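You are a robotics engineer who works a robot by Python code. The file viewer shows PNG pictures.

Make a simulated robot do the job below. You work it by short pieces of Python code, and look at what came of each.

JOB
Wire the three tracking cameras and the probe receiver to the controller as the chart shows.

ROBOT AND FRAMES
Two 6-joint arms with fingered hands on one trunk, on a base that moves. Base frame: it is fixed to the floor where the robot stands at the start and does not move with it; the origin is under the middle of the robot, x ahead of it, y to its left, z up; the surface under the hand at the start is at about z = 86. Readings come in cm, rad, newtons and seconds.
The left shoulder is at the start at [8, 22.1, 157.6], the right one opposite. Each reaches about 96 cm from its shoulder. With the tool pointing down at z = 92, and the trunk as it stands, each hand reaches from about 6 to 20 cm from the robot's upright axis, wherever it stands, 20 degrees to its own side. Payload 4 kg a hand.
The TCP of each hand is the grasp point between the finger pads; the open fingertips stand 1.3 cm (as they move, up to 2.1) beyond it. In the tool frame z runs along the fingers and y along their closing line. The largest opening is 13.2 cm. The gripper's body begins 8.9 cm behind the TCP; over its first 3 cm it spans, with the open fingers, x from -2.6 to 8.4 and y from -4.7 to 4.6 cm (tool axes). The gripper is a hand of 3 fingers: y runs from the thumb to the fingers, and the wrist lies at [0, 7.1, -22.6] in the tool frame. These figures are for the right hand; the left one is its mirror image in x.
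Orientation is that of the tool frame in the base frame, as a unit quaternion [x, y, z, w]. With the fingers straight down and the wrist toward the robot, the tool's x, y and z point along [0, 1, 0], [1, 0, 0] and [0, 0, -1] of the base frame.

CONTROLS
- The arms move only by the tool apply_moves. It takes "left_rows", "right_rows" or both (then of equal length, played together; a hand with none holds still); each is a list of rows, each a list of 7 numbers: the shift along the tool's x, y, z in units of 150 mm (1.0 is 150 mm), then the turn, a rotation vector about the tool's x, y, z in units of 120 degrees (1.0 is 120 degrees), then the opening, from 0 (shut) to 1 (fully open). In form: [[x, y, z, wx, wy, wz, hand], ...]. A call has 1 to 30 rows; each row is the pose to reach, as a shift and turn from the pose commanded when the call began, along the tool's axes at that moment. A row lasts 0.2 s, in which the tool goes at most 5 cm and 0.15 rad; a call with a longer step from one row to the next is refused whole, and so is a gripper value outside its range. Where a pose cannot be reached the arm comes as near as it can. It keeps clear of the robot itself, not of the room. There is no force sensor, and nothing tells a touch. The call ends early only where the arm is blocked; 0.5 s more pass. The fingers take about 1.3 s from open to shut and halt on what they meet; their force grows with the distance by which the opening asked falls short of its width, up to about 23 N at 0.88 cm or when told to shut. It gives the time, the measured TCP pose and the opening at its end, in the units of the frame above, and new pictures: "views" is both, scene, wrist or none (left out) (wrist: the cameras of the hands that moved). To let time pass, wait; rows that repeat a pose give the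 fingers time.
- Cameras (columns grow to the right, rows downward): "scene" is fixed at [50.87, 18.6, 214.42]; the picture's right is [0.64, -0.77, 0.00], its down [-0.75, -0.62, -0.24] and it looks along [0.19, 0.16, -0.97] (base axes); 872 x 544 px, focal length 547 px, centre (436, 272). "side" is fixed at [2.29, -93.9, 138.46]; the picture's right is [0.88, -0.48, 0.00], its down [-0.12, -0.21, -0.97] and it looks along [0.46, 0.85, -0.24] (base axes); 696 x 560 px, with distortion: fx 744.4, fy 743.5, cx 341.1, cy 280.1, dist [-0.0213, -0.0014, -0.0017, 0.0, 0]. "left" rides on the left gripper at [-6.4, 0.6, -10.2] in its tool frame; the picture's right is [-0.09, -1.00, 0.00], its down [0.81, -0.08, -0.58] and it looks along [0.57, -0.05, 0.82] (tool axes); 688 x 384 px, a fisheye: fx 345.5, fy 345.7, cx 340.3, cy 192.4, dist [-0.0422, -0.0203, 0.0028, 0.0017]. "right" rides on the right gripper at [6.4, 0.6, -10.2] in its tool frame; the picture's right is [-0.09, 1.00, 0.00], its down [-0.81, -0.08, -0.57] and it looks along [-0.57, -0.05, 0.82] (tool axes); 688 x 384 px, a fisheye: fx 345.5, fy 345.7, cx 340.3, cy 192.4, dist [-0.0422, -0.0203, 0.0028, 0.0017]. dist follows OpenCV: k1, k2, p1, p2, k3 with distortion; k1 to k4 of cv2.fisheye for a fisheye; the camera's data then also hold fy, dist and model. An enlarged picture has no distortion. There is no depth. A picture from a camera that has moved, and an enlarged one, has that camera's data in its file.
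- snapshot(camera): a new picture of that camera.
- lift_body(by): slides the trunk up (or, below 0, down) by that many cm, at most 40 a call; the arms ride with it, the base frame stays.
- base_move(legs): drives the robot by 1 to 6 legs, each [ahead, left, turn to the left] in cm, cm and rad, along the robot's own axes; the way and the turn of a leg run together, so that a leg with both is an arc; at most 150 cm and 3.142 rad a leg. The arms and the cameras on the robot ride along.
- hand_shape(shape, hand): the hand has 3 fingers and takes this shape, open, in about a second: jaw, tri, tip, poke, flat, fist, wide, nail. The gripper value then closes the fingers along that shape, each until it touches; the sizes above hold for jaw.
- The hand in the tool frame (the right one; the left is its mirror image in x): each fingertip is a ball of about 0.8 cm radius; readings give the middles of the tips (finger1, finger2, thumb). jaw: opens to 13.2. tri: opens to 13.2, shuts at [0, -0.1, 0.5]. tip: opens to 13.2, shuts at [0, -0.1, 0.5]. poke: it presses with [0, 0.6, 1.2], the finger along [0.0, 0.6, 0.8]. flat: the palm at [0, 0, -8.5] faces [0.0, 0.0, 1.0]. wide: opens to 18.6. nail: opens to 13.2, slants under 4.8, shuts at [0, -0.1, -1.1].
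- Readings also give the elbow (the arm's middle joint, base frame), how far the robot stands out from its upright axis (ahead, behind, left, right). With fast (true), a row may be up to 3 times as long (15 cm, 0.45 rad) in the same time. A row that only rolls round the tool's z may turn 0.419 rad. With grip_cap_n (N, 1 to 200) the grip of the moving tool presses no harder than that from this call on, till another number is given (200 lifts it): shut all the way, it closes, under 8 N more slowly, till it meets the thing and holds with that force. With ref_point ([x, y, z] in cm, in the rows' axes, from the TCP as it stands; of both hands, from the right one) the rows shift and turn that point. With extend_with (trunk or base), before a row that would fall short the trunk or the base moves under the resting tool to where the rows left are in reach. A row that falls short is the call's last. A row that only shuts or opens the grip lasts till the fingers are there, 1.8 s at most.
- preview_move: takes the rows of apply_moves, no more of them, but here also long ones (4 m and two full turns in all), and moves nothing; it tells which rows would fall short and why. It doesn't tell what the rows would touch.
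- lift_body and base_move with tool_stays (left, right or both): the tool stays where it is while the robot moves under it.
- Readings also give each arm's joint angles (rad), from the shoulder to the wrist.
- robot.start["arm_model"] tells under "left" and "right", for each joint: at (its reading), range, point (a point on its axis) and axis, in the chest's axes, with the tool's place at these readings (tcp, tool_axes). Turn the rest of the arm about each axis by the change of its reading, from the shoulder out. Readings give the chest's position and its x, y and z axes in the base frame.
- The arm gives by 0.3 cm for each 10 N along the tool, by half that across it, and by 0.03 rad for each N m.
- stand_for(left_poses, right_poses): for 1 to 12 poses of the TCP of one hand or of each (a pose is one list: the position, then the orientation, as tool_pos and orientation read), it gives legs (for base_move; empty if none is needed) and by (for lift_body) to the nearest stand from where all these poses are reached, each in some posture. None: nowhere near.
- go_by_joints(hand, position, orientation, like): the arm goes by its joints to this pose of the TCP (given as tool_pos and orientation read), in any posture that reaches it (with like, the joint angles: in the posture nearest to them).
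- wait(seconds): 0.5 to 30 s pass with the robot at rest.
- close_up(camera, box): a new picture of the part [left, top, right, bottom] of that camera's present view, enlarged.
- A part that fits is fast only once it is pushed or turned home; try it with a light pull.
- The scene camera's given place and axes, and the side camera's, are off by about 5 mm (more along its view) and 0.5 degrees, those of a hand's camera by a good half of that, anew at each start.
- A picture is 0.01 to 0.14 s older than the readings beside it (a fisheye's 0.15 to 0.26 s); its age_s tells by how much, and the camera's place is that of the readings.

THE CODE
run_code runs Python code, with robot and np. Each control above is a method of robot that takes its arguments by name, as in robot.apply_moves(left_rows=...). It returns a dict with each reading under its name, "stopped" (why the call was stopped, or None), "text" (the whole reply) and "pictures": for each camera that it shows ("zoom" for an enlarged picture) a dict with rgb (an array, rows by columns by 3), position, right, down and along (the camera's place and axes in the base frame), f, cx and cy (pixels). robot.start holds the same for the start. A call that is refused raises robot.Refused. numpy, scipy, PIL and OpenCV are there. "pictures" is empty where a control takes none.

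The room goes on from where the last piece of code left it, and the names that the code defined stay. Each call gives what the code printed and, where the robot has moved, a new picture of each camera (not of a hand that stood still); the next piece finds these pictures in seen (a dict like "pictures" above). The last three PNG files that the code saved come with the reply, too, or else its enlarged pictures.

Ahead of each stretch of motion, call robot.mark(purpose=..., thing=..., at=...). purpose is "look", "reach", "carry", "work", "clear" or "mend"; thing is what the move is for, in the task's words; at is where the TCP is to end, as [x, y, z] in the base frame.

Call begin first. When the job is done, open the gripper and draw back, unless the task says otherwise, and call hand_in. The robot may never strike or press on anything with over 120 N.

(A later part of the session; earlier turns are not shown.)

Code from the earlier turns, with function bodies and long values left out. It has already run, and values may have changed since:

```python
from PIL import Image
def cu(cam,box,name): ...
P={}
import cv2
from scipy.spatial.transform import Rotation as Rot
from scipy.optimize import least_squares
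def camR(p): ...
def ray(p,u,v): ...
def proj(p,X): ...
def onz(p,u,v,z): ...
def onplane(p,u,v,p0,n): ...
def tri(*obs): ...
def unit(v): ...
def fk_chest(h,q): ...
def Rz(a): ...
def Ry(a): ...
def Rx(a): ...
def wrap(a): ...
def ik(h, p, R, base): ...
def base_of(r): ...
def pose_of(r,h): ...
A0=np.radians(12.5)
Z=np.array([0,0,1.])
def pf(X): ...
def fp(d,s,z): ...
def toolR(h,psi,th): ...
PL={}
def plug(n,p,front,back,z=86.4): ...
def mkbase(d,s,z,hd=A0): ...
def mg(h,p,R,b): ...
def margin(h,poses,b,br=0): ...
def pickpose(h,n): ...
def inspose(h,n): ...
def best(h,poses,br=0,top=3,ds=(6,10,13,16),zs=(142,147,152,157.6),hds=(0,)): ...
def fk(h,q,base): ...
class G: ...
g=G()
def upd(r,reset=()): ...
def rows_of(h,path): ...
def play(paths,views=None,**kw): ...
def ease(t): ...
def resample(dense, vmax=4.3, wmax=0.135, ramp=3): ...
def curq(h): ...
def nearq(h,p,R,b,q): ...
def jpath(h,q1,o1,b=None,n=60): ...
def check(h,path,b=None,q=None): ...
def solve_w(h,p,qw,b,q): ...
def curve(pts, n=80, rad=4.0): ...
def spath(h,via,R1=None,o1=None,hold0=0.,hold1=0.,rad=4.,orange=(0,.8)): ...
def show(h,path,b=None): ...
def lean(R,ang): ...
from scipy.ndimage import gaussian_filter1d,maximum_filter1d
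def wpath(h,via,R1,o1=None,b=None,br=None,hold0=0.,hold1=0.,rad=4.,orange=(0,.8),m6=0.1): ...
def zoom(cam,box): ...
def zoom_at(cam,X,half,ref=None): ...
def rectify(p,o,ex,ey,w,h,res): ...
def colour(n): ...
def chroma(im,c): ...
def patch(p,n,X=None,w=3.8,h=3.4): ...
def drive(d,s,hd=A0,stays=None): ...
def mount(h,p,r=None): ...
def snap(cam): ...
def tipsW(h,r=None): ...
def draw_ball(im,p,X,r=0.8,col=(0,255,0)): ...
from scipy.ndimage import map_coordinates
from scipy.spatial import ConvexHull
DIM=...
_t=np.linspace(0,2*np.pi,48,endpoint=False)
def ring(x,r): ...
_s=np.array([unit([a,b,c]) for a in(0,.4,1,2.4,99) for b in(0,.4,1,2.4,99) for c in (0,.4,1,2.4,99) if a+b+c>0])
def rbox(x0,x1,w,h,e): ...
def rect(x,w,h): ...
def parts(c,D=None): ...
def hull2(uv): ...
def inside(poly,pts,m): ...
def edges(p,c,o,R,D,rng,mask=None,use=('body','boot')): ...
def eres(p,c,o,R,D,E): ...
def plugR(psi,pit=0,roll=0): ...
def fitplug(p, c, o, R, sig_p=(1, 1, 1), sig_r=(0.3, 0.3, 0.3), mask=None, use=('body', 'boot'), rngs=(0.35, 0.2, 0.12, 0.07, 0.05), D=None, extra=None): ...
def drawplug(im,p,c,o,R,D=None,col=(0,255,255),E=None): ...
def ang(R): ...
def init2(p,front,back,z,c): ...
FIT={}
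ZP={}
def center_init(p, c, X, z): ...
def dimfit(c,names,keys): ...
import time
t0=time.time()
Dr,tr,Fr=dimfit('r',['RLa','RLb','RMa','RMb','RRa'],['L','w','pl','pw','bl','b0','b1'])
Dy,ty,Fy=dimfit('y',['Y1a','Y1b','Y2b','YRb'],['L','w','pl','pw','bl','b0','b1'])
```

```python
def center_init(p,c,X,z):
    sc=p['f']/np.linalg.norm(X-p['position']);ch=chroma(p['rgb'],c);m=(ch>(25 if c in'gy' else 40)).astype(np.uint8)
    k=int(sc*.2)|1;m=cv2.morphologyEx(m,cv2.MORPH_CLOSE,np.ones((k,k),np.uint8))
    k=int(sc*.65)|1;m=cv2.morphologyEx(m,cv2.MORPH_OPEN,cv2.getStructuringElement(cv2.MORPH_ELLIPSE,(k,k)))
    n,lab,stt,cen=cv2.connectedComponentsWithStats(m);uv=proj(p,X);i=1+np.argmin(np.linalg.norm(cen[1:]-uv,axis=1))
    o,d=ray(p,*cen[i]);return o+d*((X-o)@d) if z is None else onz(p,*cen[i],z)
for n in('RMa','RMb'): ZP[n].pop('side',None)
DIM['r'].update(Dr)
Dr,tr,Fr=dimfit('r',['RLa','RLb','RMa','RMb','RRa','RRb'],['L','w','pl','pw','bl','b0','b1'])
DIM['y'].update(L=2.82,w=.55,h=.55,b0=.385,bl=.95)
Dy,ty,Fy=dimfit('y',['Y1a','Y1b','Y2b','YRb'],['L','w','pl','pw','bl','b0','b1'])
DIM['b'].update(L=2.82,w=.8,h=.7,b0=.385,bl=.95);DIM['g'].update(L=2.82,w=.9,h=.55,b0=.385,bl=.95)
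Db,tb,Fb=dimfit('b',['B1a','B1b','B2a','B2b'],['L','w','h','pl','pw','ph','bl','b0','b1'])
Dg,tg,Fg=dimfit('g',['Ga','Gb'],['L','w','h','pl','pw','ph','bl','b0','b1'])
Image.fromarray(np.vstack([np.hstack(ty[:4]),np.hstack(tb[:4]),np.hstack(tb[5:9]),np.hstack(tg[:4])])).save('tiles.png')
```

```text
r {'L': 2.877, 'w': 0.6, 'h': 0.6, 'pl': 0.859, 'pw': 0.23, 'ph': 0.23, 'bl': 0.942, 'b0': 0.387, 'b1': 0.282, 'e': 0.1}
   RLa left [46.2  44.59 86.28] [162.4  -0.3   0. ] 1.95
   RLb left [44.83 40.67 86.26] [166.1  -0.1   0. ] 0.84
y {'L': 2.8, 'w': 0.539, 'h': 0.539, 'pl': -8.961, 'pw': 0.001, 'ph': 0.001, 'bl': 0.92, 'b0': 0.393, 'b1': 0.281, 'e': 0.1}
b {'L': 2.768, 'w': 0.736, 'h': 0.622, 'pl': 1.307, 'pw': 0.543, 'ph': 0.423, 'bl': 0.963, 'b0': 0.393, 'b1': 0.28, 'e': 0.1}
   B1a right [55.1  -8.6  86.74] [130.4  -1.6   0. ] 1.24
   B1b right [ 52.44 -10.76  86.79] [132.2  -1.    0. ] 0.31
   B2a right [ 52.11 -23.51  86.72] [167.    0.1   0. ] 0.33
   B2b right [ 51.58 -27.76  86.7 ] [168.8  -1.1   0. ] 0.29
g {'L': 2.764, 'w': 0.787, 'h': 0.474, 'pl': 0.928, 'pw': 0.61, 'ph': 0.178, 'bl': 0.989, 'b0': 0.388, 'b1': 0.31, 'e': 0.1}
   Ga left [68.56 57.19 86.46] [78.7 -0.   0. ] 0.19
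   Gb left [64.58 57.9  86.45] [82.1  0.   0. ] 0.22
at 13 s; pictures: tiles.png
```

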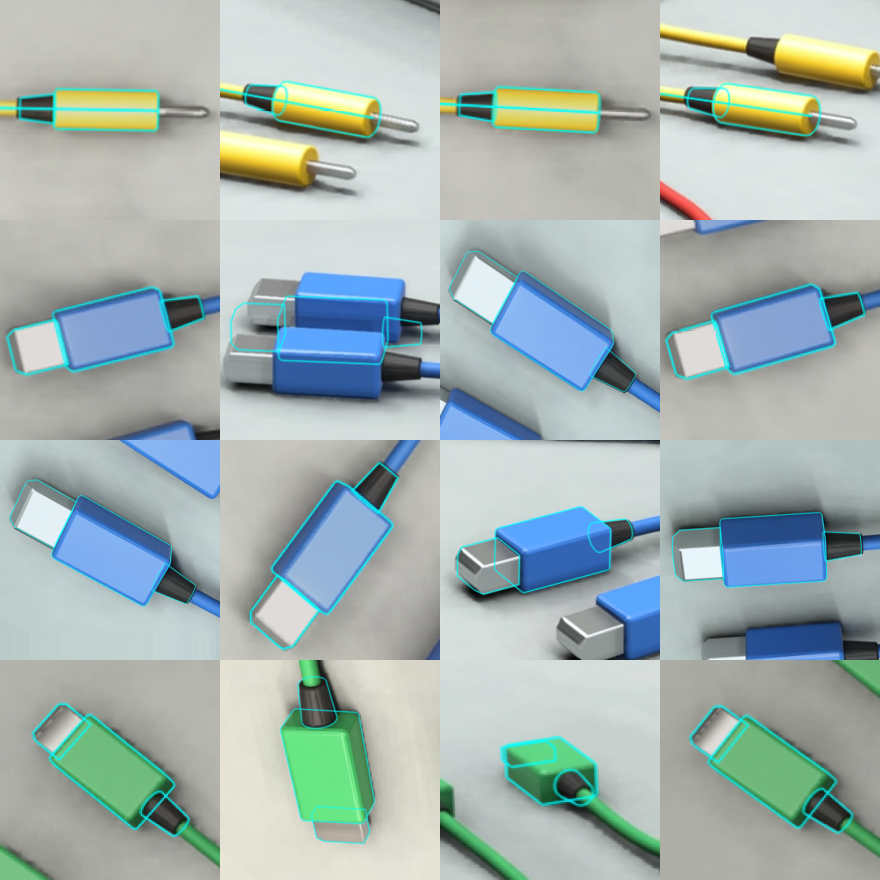

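```python
DIM['r'].update(L=2.84,w=.595,h=.595,pl=.9,pw=.265,ph=.265,bl=.96,b0=.387,b1=.282)
DIM['y'].update(L=2.8,w=.545,h=.545,pl=1.4,pw=.175,ph=.175,bl=.96,b0=.387,b1=.282)
DIM['b'].update(L=2.79,w=.745,h=.625,pl=1.3,pw=.55,ph=.425,bl=.96,b0=.39,b1=.282)
DIM['g'].update(L=2.79,w=.795,h=.478,pl=.93,pw=.61,ph=.19,bl=.98,b0=.39,b1=.29)
TH=np.radians(14);ZT=85.85
def grasp_pose(h,o,Rp,rho,back=2.05,th=None,op=2.3,zt=None):
    th=TH if th is None else th;zt=ZT if zt is None else zt
    psi=np.arctan2(Rp[1,0],Rp[0,0]);u=np.array([np.cos(psi),np.sin(psi),0]);R=toolR(h,psi,th)
    Rr=Rot.from_rotvec(u*rho).as_matrix()
    if (Rr@R)[2,1]<0: Rr=Rr.T      # thumb side goes down
    R=Rr@R
    tips=np.array([[1.2,.8+op/2,.55],[-1.2,.8+op/2,.55],[0,-.9-op/2,.42]])@R.T
    p=o-Rp[:,0]*back-R@np.array([0,-.05,.5]);p[2]=zt+0.8-tips[:,2].min()
    return p,R
def preview(h,path):
    for a in range(1):
        t=robot.preview_move(**{h+'_rows':rows_of(h,path[:30])})['text']
        if not t.startswith('every'): print(t);return False
    return True
def mark(purpose,thing,p): robot.mark(purpose=purpose,thing=thing,at=[round(float(x),1) for x in p])
o,Rp,inf=fitplug(P['rl1'],'r',*Fr['RLb','left'],sig_p=(1,1,1),sig_r=(.1,.05,.2));print(pf(o),ang(Rp),inf['med'],inf['sd'])
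o0,Rp0,inf=fitplug(P['rl0'],'r',*Fr['RLb','left'],sig_p=(1,1,1),sig_r=(.1,.05,.2));print(pf(o0),ang(Rp0),inf['med'],inf['sd'])
pg,Rg=grasp_pose('left',o,Rp,np.radians(6));print(pf(pg))
path=resample(spath('left',[pg+Z*2.5],Rg,2.4/13.2));show('left',path)
mark('reach','plug of the left red power cable',pg)
r=play({'left':path},views='wrist');pL=r['pictures']['left']
P['rl2']=zoom_at('left',o-Rp[:,0]*1.2,70,pL)
o2,Rp2,inf=fitplug(P['rl2'],'r',o,Rp,sig_p=(1,1,1),sig_r=(.1,.05,.2));print(pf(o2),ang(Rp2),inf['med'],inf['sd']);print(*mount('left',pL));print(r['left_fingertips'])
Image.fromarray(drawplug(P['rl2']['rgb'].copy(),P['rl2'],'r',o2,Rp2)).save('t.png')
```

```text
[44.933 40.506 86.621] [165.9  -1.4  -0. ] 0.12 [0.022 0.009 0.04  0.001 0.012 0.003]
[44.979 40.572 86.617] [165.9  -1.3  -0. ] 0.13 [0.024 0.009 0.041 0.001 0.012 0.003]
[47.037 39.976 87.27 ]
left 5 rows; min margin 0.42 jump 0.1 q end [-0.4  -0.13  0.    1.59  0.63 -1.57  1.8 ] tilt max 23 zmin 89.8
left t 15.1 at [47.1  39.83 89.73] err [ 0.06 -0.15 -0.04] rot [ 0.002 -0.002 -0.002] open 2.47
[44.956 40.508 86.487] [165.8  -1.1  -0. ] 0.2 [0.03  0.004 0.029 0.001 0.007 0.002]
[ -6.426   0.576 -10.053] [[-0.091  0.814  0.573]
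 [-0.996 -0.073 -0.054]
 [-0.002 -0.576  0.818]]
[[-1.23, 2.11, 0.51], [1.27, 2.13, 0.46], [0.01, -2.1, 0.41]]
at 15 s; pictures: scene, left, side, t.png
```

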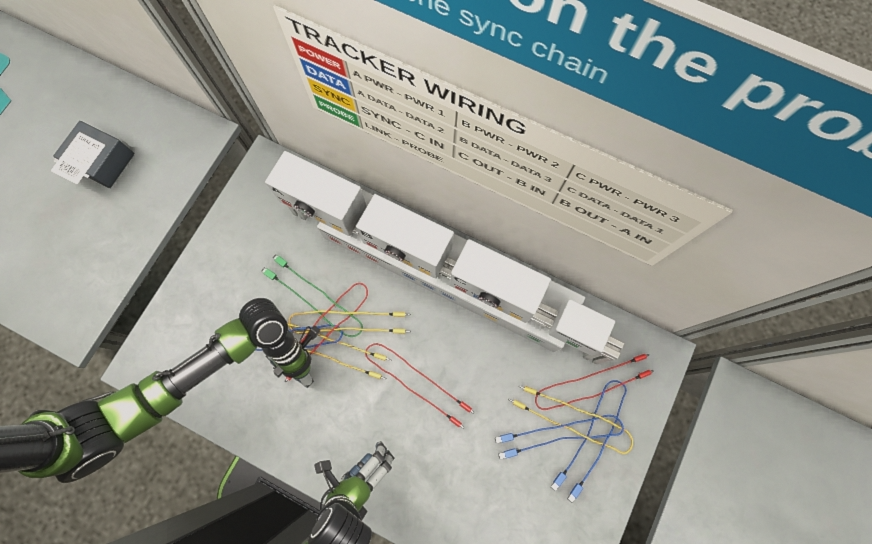

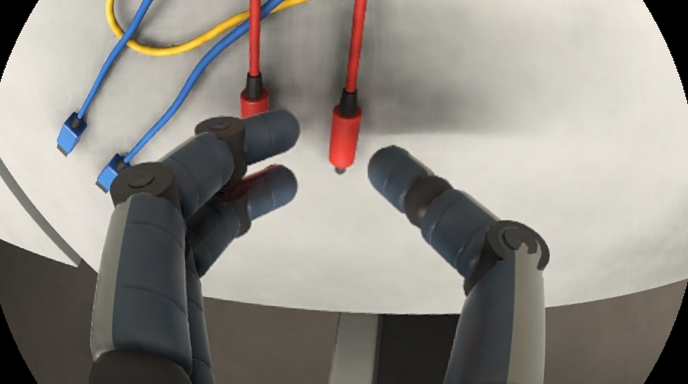

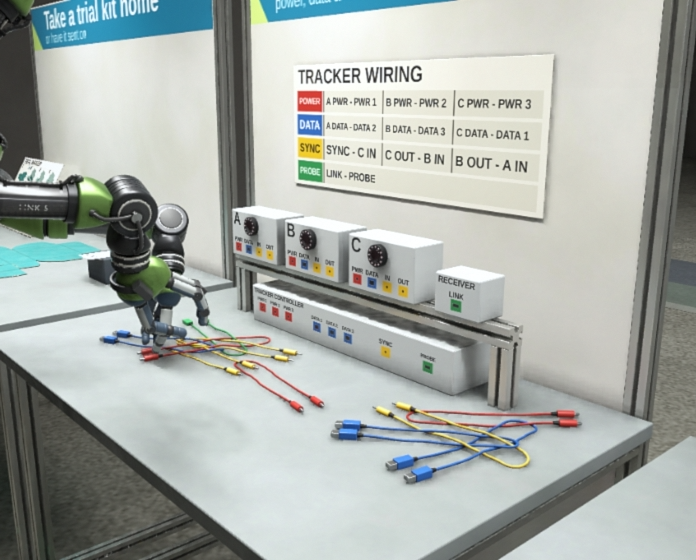

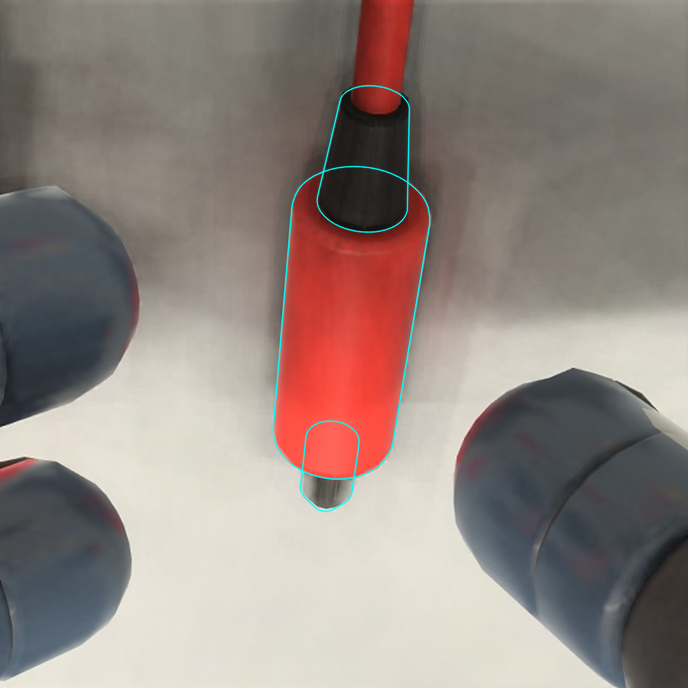

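```python
def toolframe_from_cam(h,p):
    # tool pose implied by the camera data and the mean mount
    Rm=MR[h];R=camR(p)@Rm.T;return p['position']-R@MT[h],R
def ortho(M): u,s,vt=np.linalg.svd(M);return u@vt
MR={'left':ortho(np.array([[-.093,.8142,.573],[-.9957,-.0755,-.054],[0,-.5755,.8178]])),'right':ortho(np.array([[-.0935,-.8142,-.573],[.9957,-.0765,-.054],[0,-.5755,.8178]]))}
MT={'left':np.array([-6.41,.58,-10.1]),'right':np.array([6.38,.56,-10.08])}
t_,R_=toolframe_from_cam('left',P['rl2'])
for uv,X in [((21,303),(-1.2,2.06,.5)),((28,561),(1.2,2.06,.5)),((565,481),(0,-2.12,.4))]:
    o_,d_=ray(P['rl2'],*uv);o_=R_.T@(o_-t_);d_=R_.T@d_;Y=o_+d_*((np.array(X)-o_)@d_);print(Y.round(2),(Y-X).round(2),'r',round(118/P['rl2']['f']*np.linalg.norm(Y-o_),3))
for uv,x in [((219,125),-2.15),((141,181),-2.3),((519,240),-1.1),((428,200),0),((135,375),-1.2)]:
    o_,d_=ray(pL,*uv);o_=R_.T@(o_-t_);d_=R_.T@d_;print((o_+d_*(x-o_[0])/d_[0]).round(2))
print('plug in tool',R_.T@(o2-t_))
Image.fromarray(zoom_at('side',o2+Z*2,30)['rgb']).save('t.png')
```

```text
[-1.29  2.32  0.5 ] [-0.09  0.26  0.  ] r 0.882
[1.02 2.31 0.58] [-0.18  0.25  0.08] r 0.973
[-0.15 -1.88  0.54] [-0.15  0.24  0.14] r 0.933
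[-2.15  3.83 -0.99]
[-2.3   4.74 -4.38]
[-1.1  -4.74 -4.11]
[ 0.   -2.98 -1.01]
[-1.2   3.53 -8.4 ]
plug in tool [ 1.409 -0.211  3.638]
at 15 s; pictures: t.png
```

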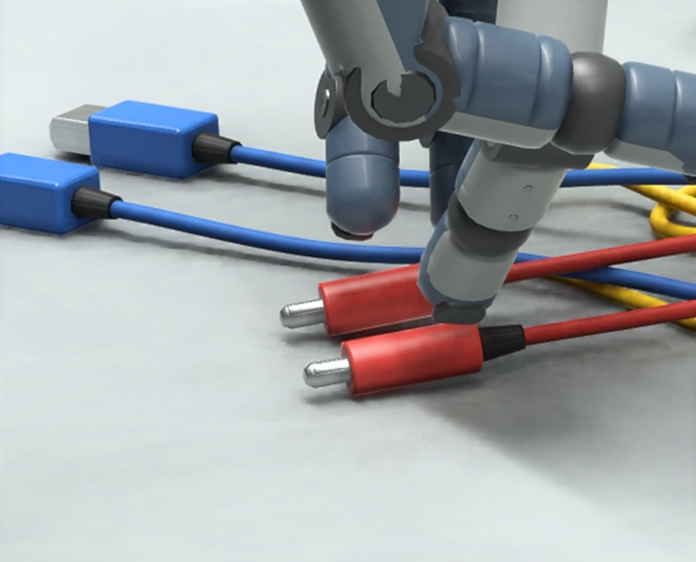

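```python
CORR={'left':np.array([.14,-.25,-.07]),'right':np.zeros(3)}
def cal(h,p):
    if p.get('_cal'): return p
    p=dict(p);R=camR(p)@MR[h].T;p['_tool']=(p['position']-R@MT[h],R);p['position']=p['position']+R@CORR[h];p['_cal']=True;return p
def hz(h,X,half):
    return cal(h,zoom_at(h,X,half,g.last[h]))
g.last={}
def look(h): g.last[h]=cal(h,snap(h));return g.last[h]
def intool(p,o,Rp): t,R=p['_tool'];return R.T@(o-t),R.T@Rp
look('left');pz=hz('left',o2-Rp2[:,0]*1.2,70)
o3,Rp3,inf=fitplug(pz,'r',o2,Rp2,sig_r=(.1,.05,.2));print(pf(o3),ang(Rp3))
# the command frame: where the camera says the tool is, against what was commanded
print('cam-tool minus cmd',pf(pz['_tool'][0]-g.cmd['left'][0]))
ZT=85.92
pg,Rg=grasp_pose('left',o3,Rp3,np.radians(6));off=0.6*(pz['_tool'][0]-g.cmd['left'][0]);print(pf(pg))
tgt=pg-off*[1,1,0]
path=resample(spath('left',[tgt+Z*1.3,tgt],Rg,2.3/13.2,rad=.8),vmax=1.2,ramp=2);show('left',path)
r=play({'left':path});look('left');pz=hz('left',o3-Rp3[:,0]*1.2,70)
o4,Rp4,inf=fitplug(pz,'r',o3,Rp3,sig_r=(.1,.05,.2));print(pf(o4),ang(Rp4),inf['med'],inf['sd'],'tool',pf(pz['_tool'][0]),intool(pz,o4,Rp4)[0]);print(r['left_fingertips'])
Image.fromarray(drawplug(pz['rgb'].copy(),pz,'r',o4,Rp4)).save('t.png');Image.fromarray(zoom_at('side',o4+Z*1,25)['rgb']).save('t2.png')
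```

```text
[44.776 40.287 86.562] [165.8  -1.1  -0. ]
cam-tool minus cmd [ 0.062 -0.144 -0.086]
[46.88  39.753 87.34 ]
left 4 rows; min margin 0.45 jump 0.03 q end [-0.41 -0.12  0.    1.5   0.63 -1.51  1.76] tilt max 15 zmin 87.3
left t 16.3 at [46.91 39.72 87.63] err [ 0.07 -0.12  0.29] rot [-0.002 -0.003 -0.001] open 2.31
[44.775 40.231 86.586] [165.8  -1.4  -0. ] 0.29 [0.028 0.004 0.022 0.001 0.006 0.002] tool [46.92  39.667 87.689] [ 1.891 -0.093  1.598]
[[-1.21, 1.9, 0.51], [1.22, 1.88, 0.5], [0.01, -1.94, 0.33]]
at 16 s; pictures: scene, left, side, t.png, t2.png
```

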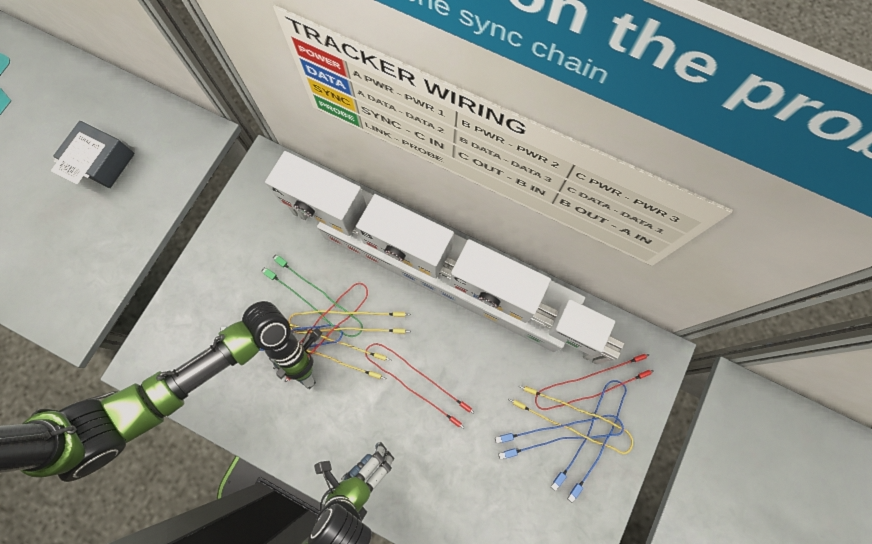

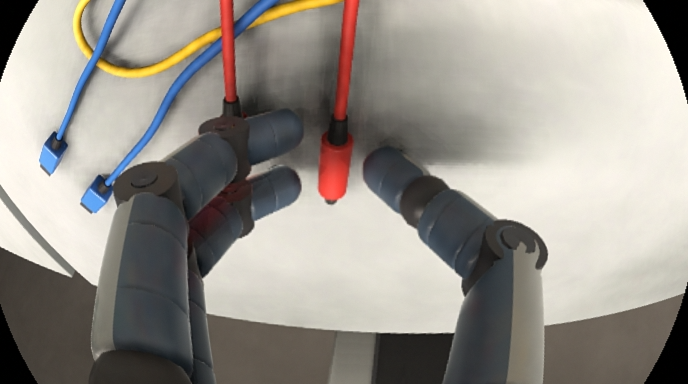

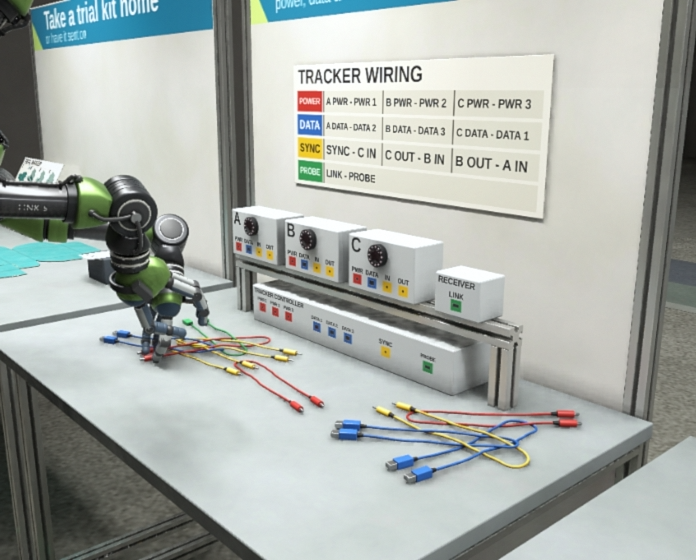

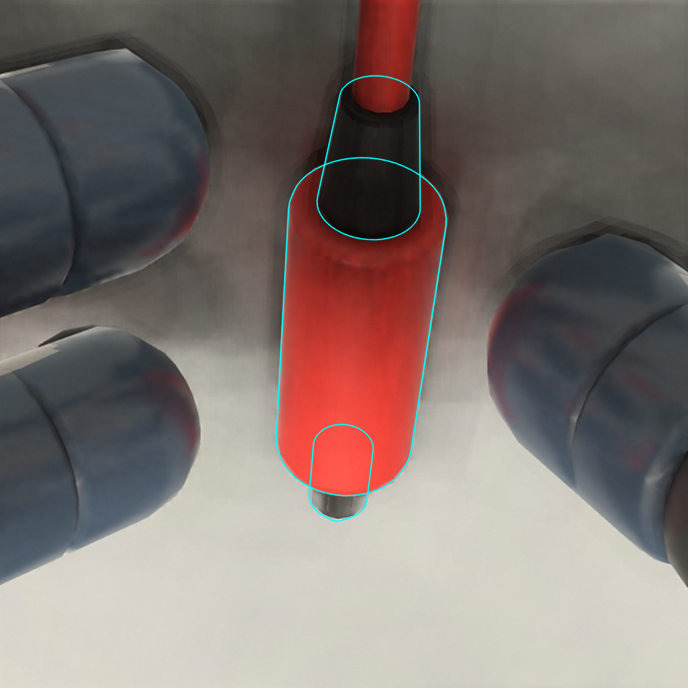

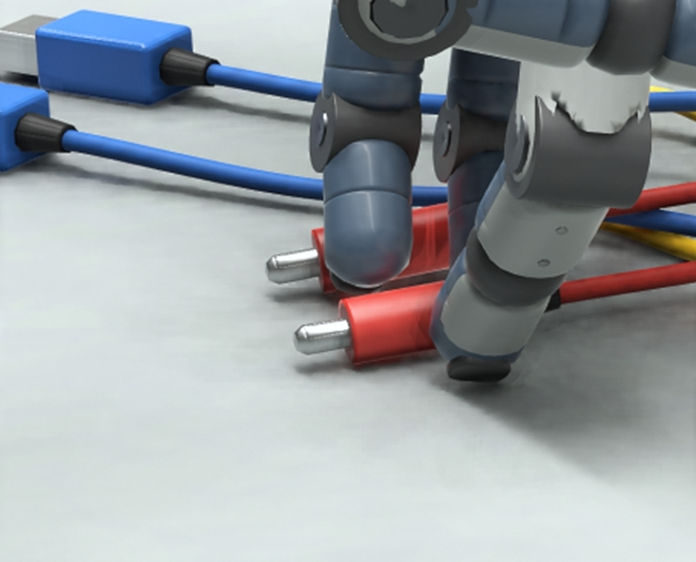

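```python
p0,R0=g.cmd['left'];p1=p0+Z*0.22
r=play({'left':[(p1,R0,1.5/13.2),(p1,R0,0.)]});print(r['left_fingertips'])
look('left');pz=hz('left',o4-Rp4[:,0]*1.2,70)
o5,Rp5,inf=fitplug(pz,'r',o4,Rp4,sig_r=(.1,.1,.2));print(pf(o5),ang(Rp5),inf['med'],inf['sd'],'tool',pf(pz['_tool'][0]),intool(pz,o5,Rp5)[0])
Image.fromarray(drawplug(pz['rgb'].copy(),pz,'r',o5,Rp5)).save('t.png');Image.fromarray(zoom_at('side',o4+Z*1,25)['rgb']).save('t2.png')
```

```text
left t 17.3 at [47.21 39.82 87.5 ] err [ 0.36 -0.02 -0.06] rot [ 0.002 -0.002 -0.001] open 1.28
[[-1.21, 1.02, 0.29], [1.16, 0.8, 0.26], [0.03, -0.7, 0.0]]
[42.795 41.122 85.21 ] [164.4  17.4   0.2] 1.55 [0.094 0.027 0.07  0.001 0.023 0.01 ] tool [46.91  39.92  87.618] [ 3.584 -0.105  3.363]
at 17 s; pictures: scene, left, side, t.png, t2.png
```

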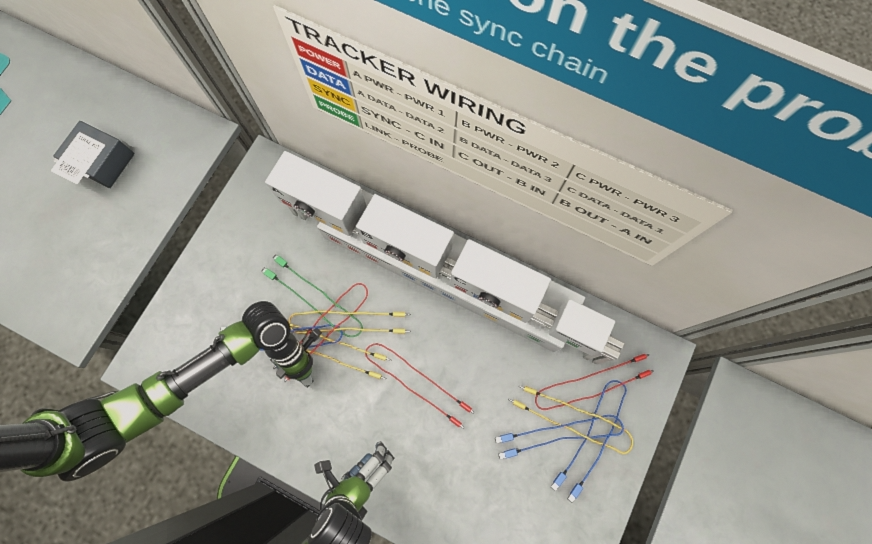

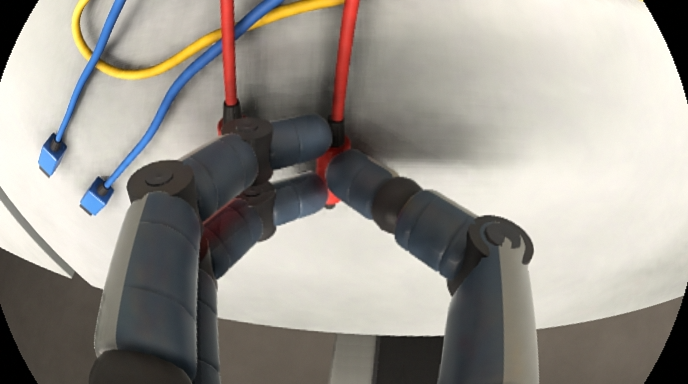

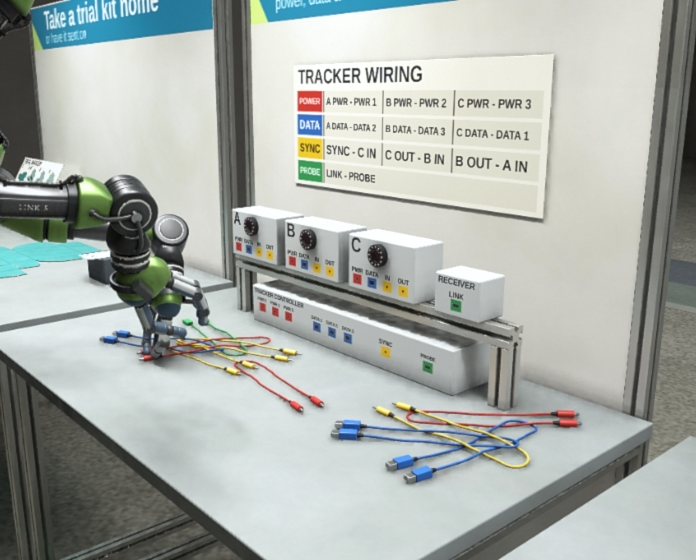

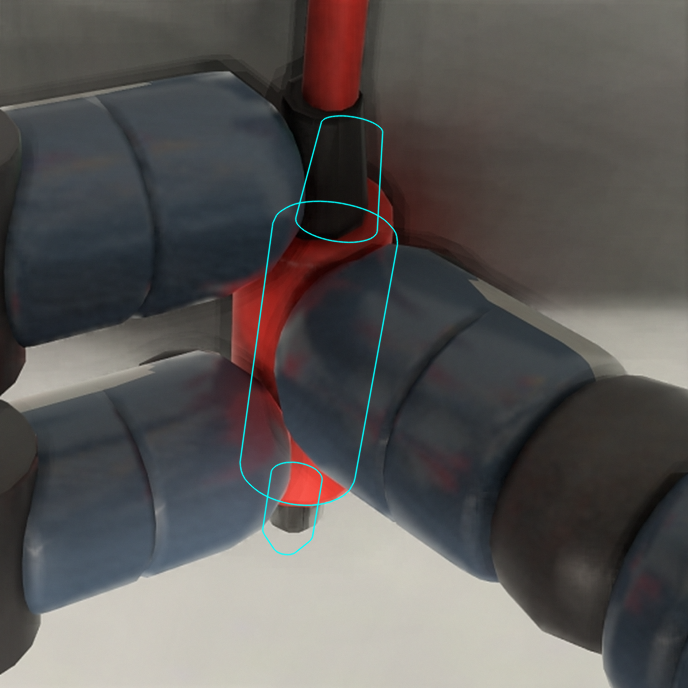

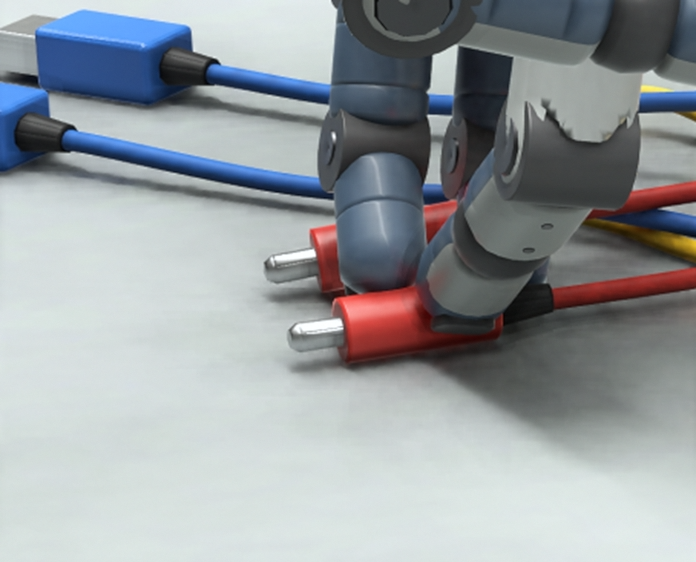

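```python
p0,R0=g.cmd['left']
mark('carry','plug of the left red power cable',p0+Z*3)
r=play({'left':[(p0+Z*z,R0,0.) for z in(.4,1.1,1.9,2.6,3.)]});print(r['left_fingertips'])
look('left');pz=hz('left',o4-Rp4[:,0]*1.2+Z*2,70)
Image.fromarray(pz['rgb']).save('t.png');Image.fromarray(zoom_at('side',o4+Z*2,25)['rgb']).save('t2.png')
```

```text
left t 19.0 at [46.85 39.87 90.3 ] err [ 0.01  0.04 -0.26] rot [ 0.002 -0.002 -0.001] open 0.0
[[-1.21, 0.27, 0.37], [1.2, 0.33, 0.41], [-0.01, -0.34, 0.2]]
at 19 s; pictures: scene, left, side, t.png, t2.png
```

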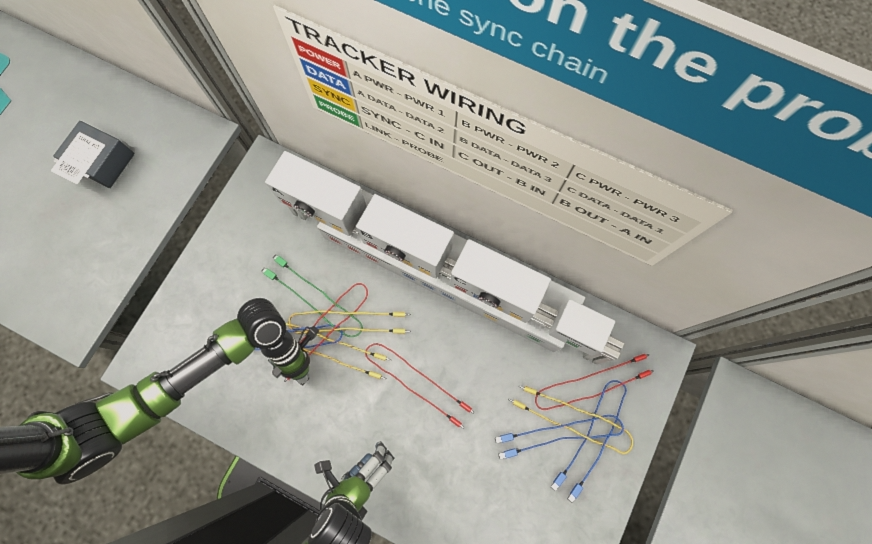

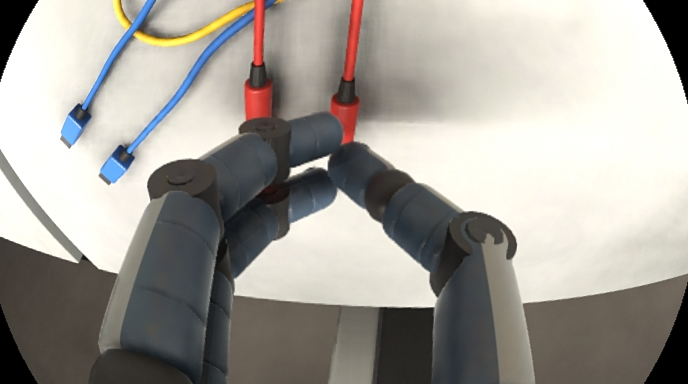

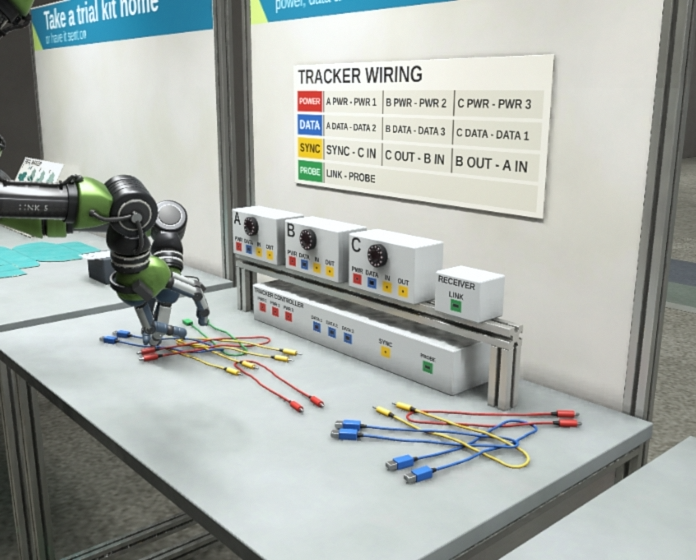

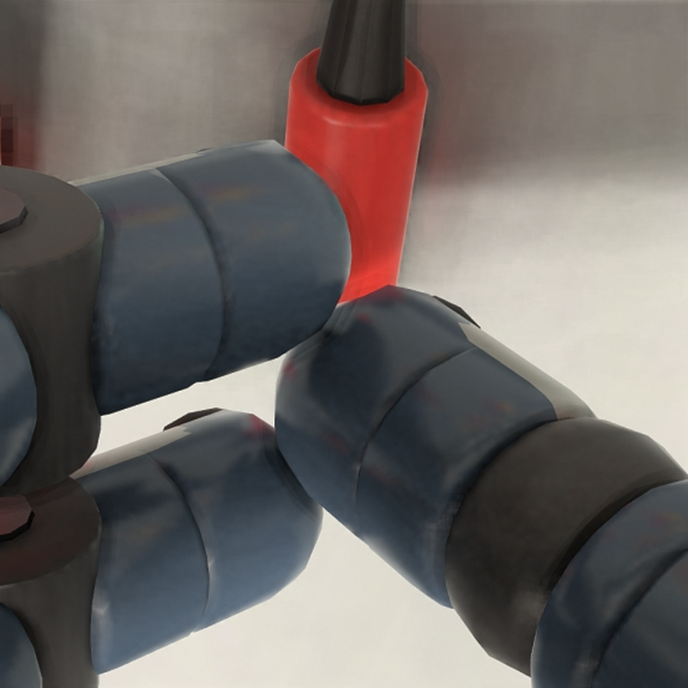

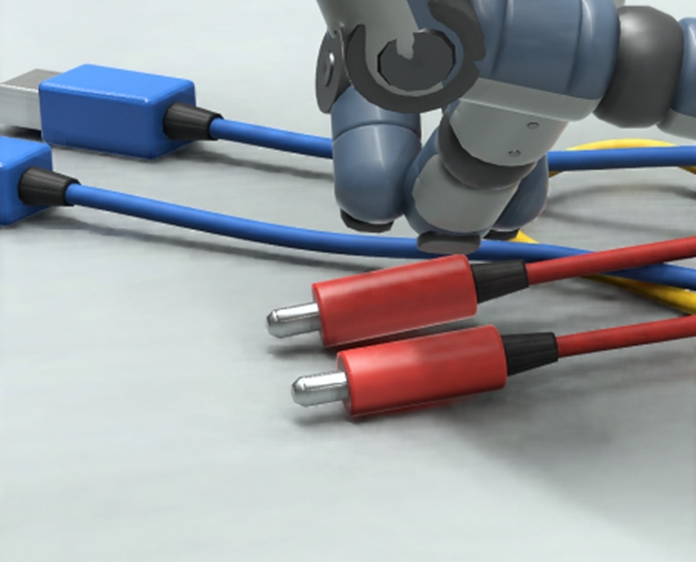

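```python
mark('mend','plug of the left red power cable',g.cmd['left'][0])
r=robot.hand_shape(shape='nail',hand='left');g.r=r;g.op['left']=1.;print(r['left_opening'],r['left_fingertips'])
p0,R0=g.cmd['left']
r=play({'left':[(p0,R0,2.3/13.2)]});print(r['left_fingertips'])
look('left');pz=cal('left',zoom('left',[220,80,440,240]))
Image.fromarray(pz['rgb']).save('t.png');Image.fromarray(zoom_at('side',o4+Z*4,30)['rgb']).save('t2.png')
```

```text
13.18 [[-1.2, 6.73, 0.81], [1.16, 6.99, 0.73], [0.06, -7.07, 0.6]]
left t 22.3 at [46.87 39.86 90.3 ] err [ 0.03  0.02 -0.26] rot [ 0.002 -0.002 -0.001] open 2.33
[[-1.19, 1.89, -1.08], [1.21, 2.02, -0.97], [0.03, -2.09, -1.19]]
at 22 s; pictures: scene, left, side, t.png, t2.png
```

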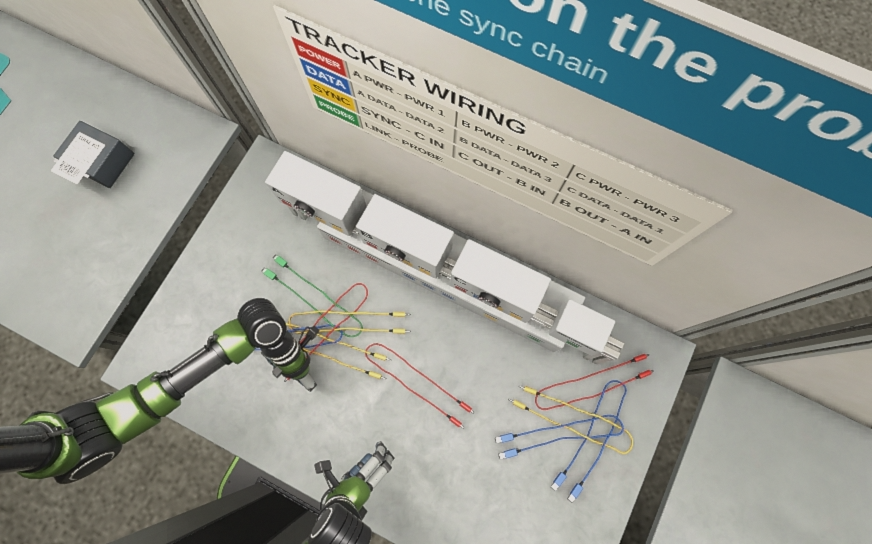

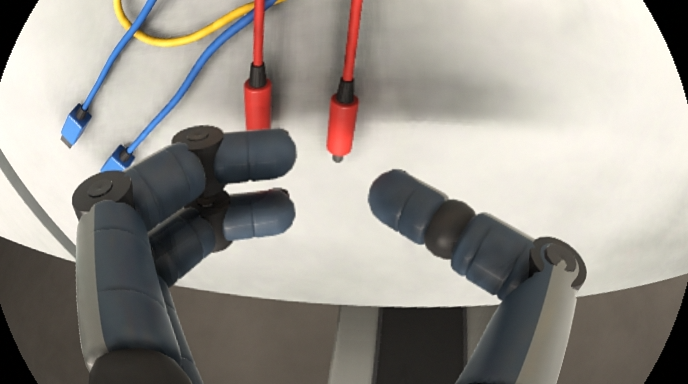

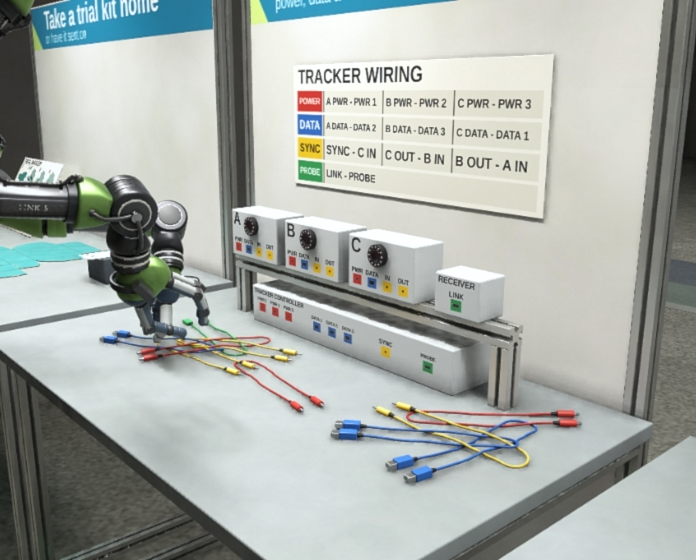

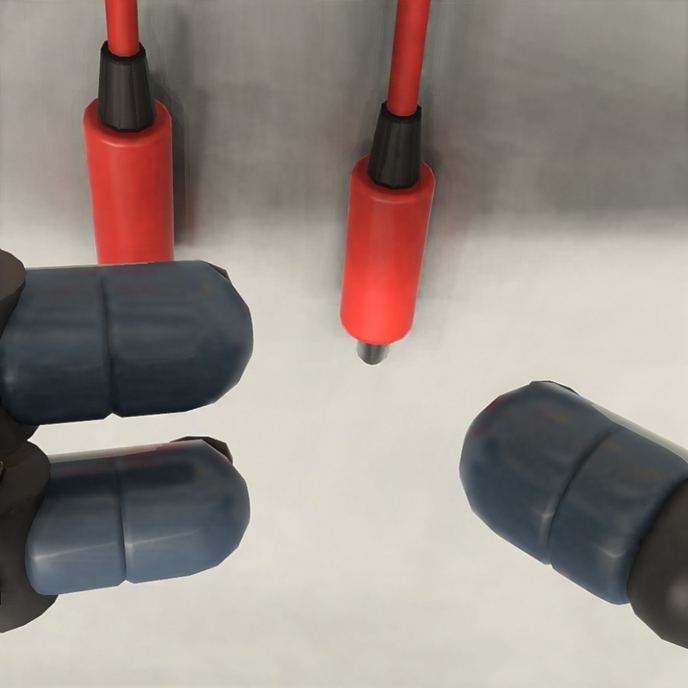

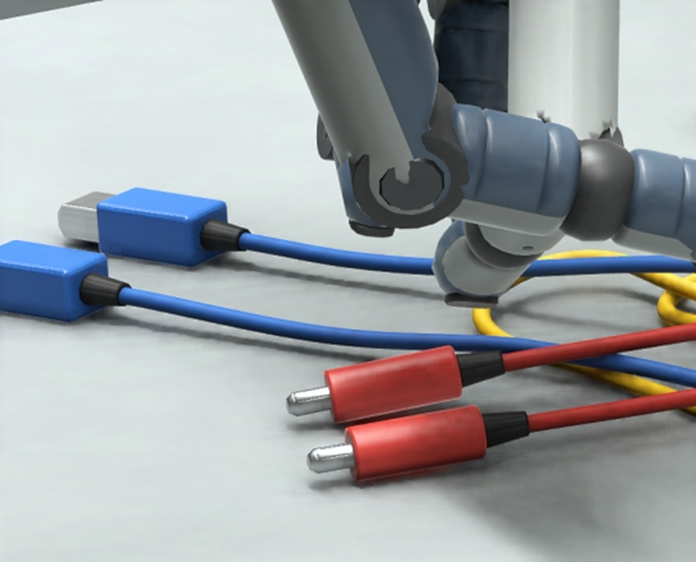

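```python
pL=g.last['left'];t_,R_=pL['_tool']
def onx(p,uv,x):
    t_,R_=p['_tool'];o_,d_=ray(p,*uv);o_=R_.T@(o_-t_);d_=R_.T@d_;return (o_+d_*(x-o_[0])/d_[0]).round(2)
for n,uv,x in [('F distal',(197,135),-2.2),('F mid',(102,188),-2.35),('T distal',(449,227),0),('T mid',(560,256),-1.15),('F2 distal',(205,204),0.2),('F base',(130,378),-1.2)]: print(n,onx(pL,uv,x))
for n,uv,x in [('rear ball',(175,336),-1.2),('front ball',(181,510),1.2),('thumb ball',(534,457),0),('front nail edge',(230,450),1.5),('rear nail',(229,277),-1.0)]: print(n,onx(pz,uv,x))
for n,X in (('RLb',(o4,Rp4)),('RLa',Fr['RLa','left'])):
    o_,Rp_,inf=fitplug(pz,'r',*X,sig_p=(1,1,.1),sig_r=(.1,.05,.2));print(n,pf(o_),ang(Rp_),inf['med'],inf['n'])
pz2=cal('left',zoom('left',[240,170,320,250]));pz3=cal('left',zoom('left',[350,150,430,230]))
Image.fromarray(np.hstack([pz2['rgb'],pz3['rgb']])[::2,::2]).save('t.png');Image.fromarray(zoom_at('side',tipsW('left')[2],11)['rgb']).save('t2.png')
```

```text
F distal [-2.2   3.87 -2.16]
F mid [-2.35  5.23 -5.1 ]
T distal [ 0.   -3.55 -2.6 ]
T mid [-1.15 -5.97 -5.01]
F2 distal [ 0.2   3.95 -2.12]
F base [-1.2   3.27 -8.6 ]
rear ball [-1.2   1.95 -1.21]
front ball [ 1.2   1.96 -1.07]
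thumb ball [ 0.   -2.   -1.16]
front nail edge [1.5  1.59 0.62]
rear nail [-1.    1.63  0.66]
RLb [44.63  40.544 86.588] [165.6  -0.3  -0. ] 0.21 174
RLa [46.319 44.239 86.408] [160.6  -6.2  -0.1] 0.74 125
at 22 s; pictures: t.png, t2.png
```

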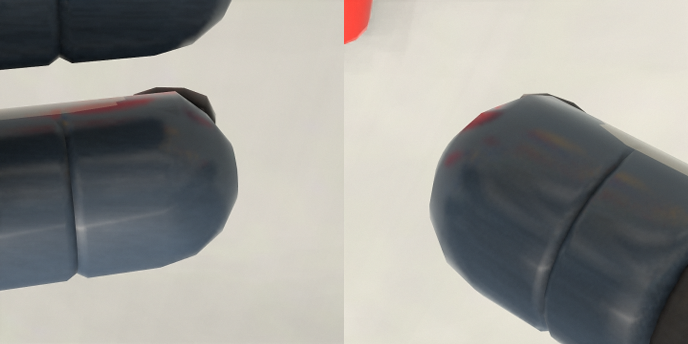

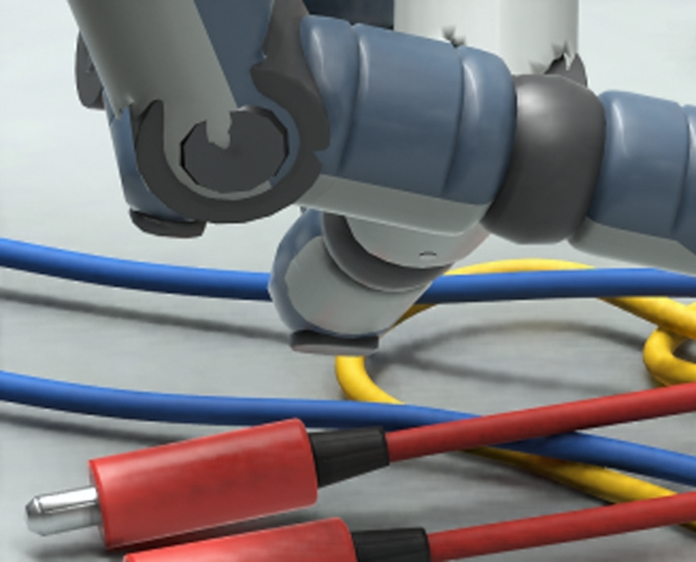

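```python
ZT=85.99;HB=1.02
def tipsT(op): return np.array([[1.2,.8+op/2,-1.05],[-1.2,.8+op/2,-1.05],[0,-.9-op/2,-1.17]])
def grasp_pose(h,o,Rp,th,rho,back,gam,op=2.1,lat=.1):
    psi=np.arctan2(Rp[1,0],Rp[0,0]);u=np.array([np.cos(psi),np.sin(psi),0]);sg=1 if h=='left' else -1
    R=toolR(h,psi-sg*gam,th)       # nose ends up turned toward the thumb side
    Rr=Rot.from_rotvec(u*rho).as_matrix()
    if (Rr@R)[2,1]<0: Rr=Rr.T
    R=Rr@R;v=unit(np.cross(Z,u))*(-sg)   # toward the fingers
    p=o-Rp[:,0]*back-v*lat-R@np.array([0,-.05,-1.1]);p[2]=ZT+HB-(tipsT(op)@R.T)[:,2].min()
    return p,R
oB,RB,inf=fitplug(pz,'r',o4,Rp4,sig_p=(1,1,.1),sig_r=(.1,.05,.2))
pg,Rg=grasp_pose('left',oB,RB,np.radians(9),np.radians(5),2.25,np.radians(2.5));print(pf(pg))
off=pz['_tool'][0]-g.cmd['left'][0];print(pf(off))
tgt=pg-0.7*off*[1,1,0]
path=resample(spath('left',[tgt+Z*1.6,tgt+Z*0.1],Rg,2.1/13.2,rad=.8,hold1=1.4),vmax=1.2,ramp=2);show('left',path)
mark('mend','plug of the left red power cable',pg)
r=play({'left':path});look('left');pz=hz('left',oB-RB[:,0]*1.2,75)
o4,Rp4,inf=fitplug(pz,'r',oB,RB,sig_r=(.1,.05,.2));print(pf(o4),ang(Rp4),inf['med'],inf['sd'],'tool',pf(pz['_tool'][0]),intool(pz,o4,Rp4)[0]);print(r['left_fingertips'])
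Image.fromarray(drawplug(pz['rgb'].copy(),pz,'r',o4,Rp4)).save('t.png');Image.fromarray(zoom_at('side',o4+Z*1,20)['rgb']).save('t2.png')
```

```text
[46.657 40.076 86.029]
[ 0.034  0.041 -0.107]
left 5 rows; min margin 0.44 jump 0.05 q end [-0.41 -0.16  0.    1.51  0.63 -1.44  1.64] tilt max 14 zmin 86.1
left t 23.7 at [46.83 40.06 86.05] err [ 0.2   0.02 -0.08] rot [ 0.002 -0.003 -0.005] open 2.27
[44.742 40.526 86.685] [165.7  -1.9  -0. ] 0.25 [0.024 0.004 0.019 0.001 0.005 0.002] tool [46.732 40.132 86.217] [ 2.068 -0.169 -0.164]
[[-1.19, 1.89, -1.08], [1.23, 1.84, -0.97], [0.03, -2.09, -1.19]]
at 24 s; pictures: scene, left, side, t.png, t2.png
```

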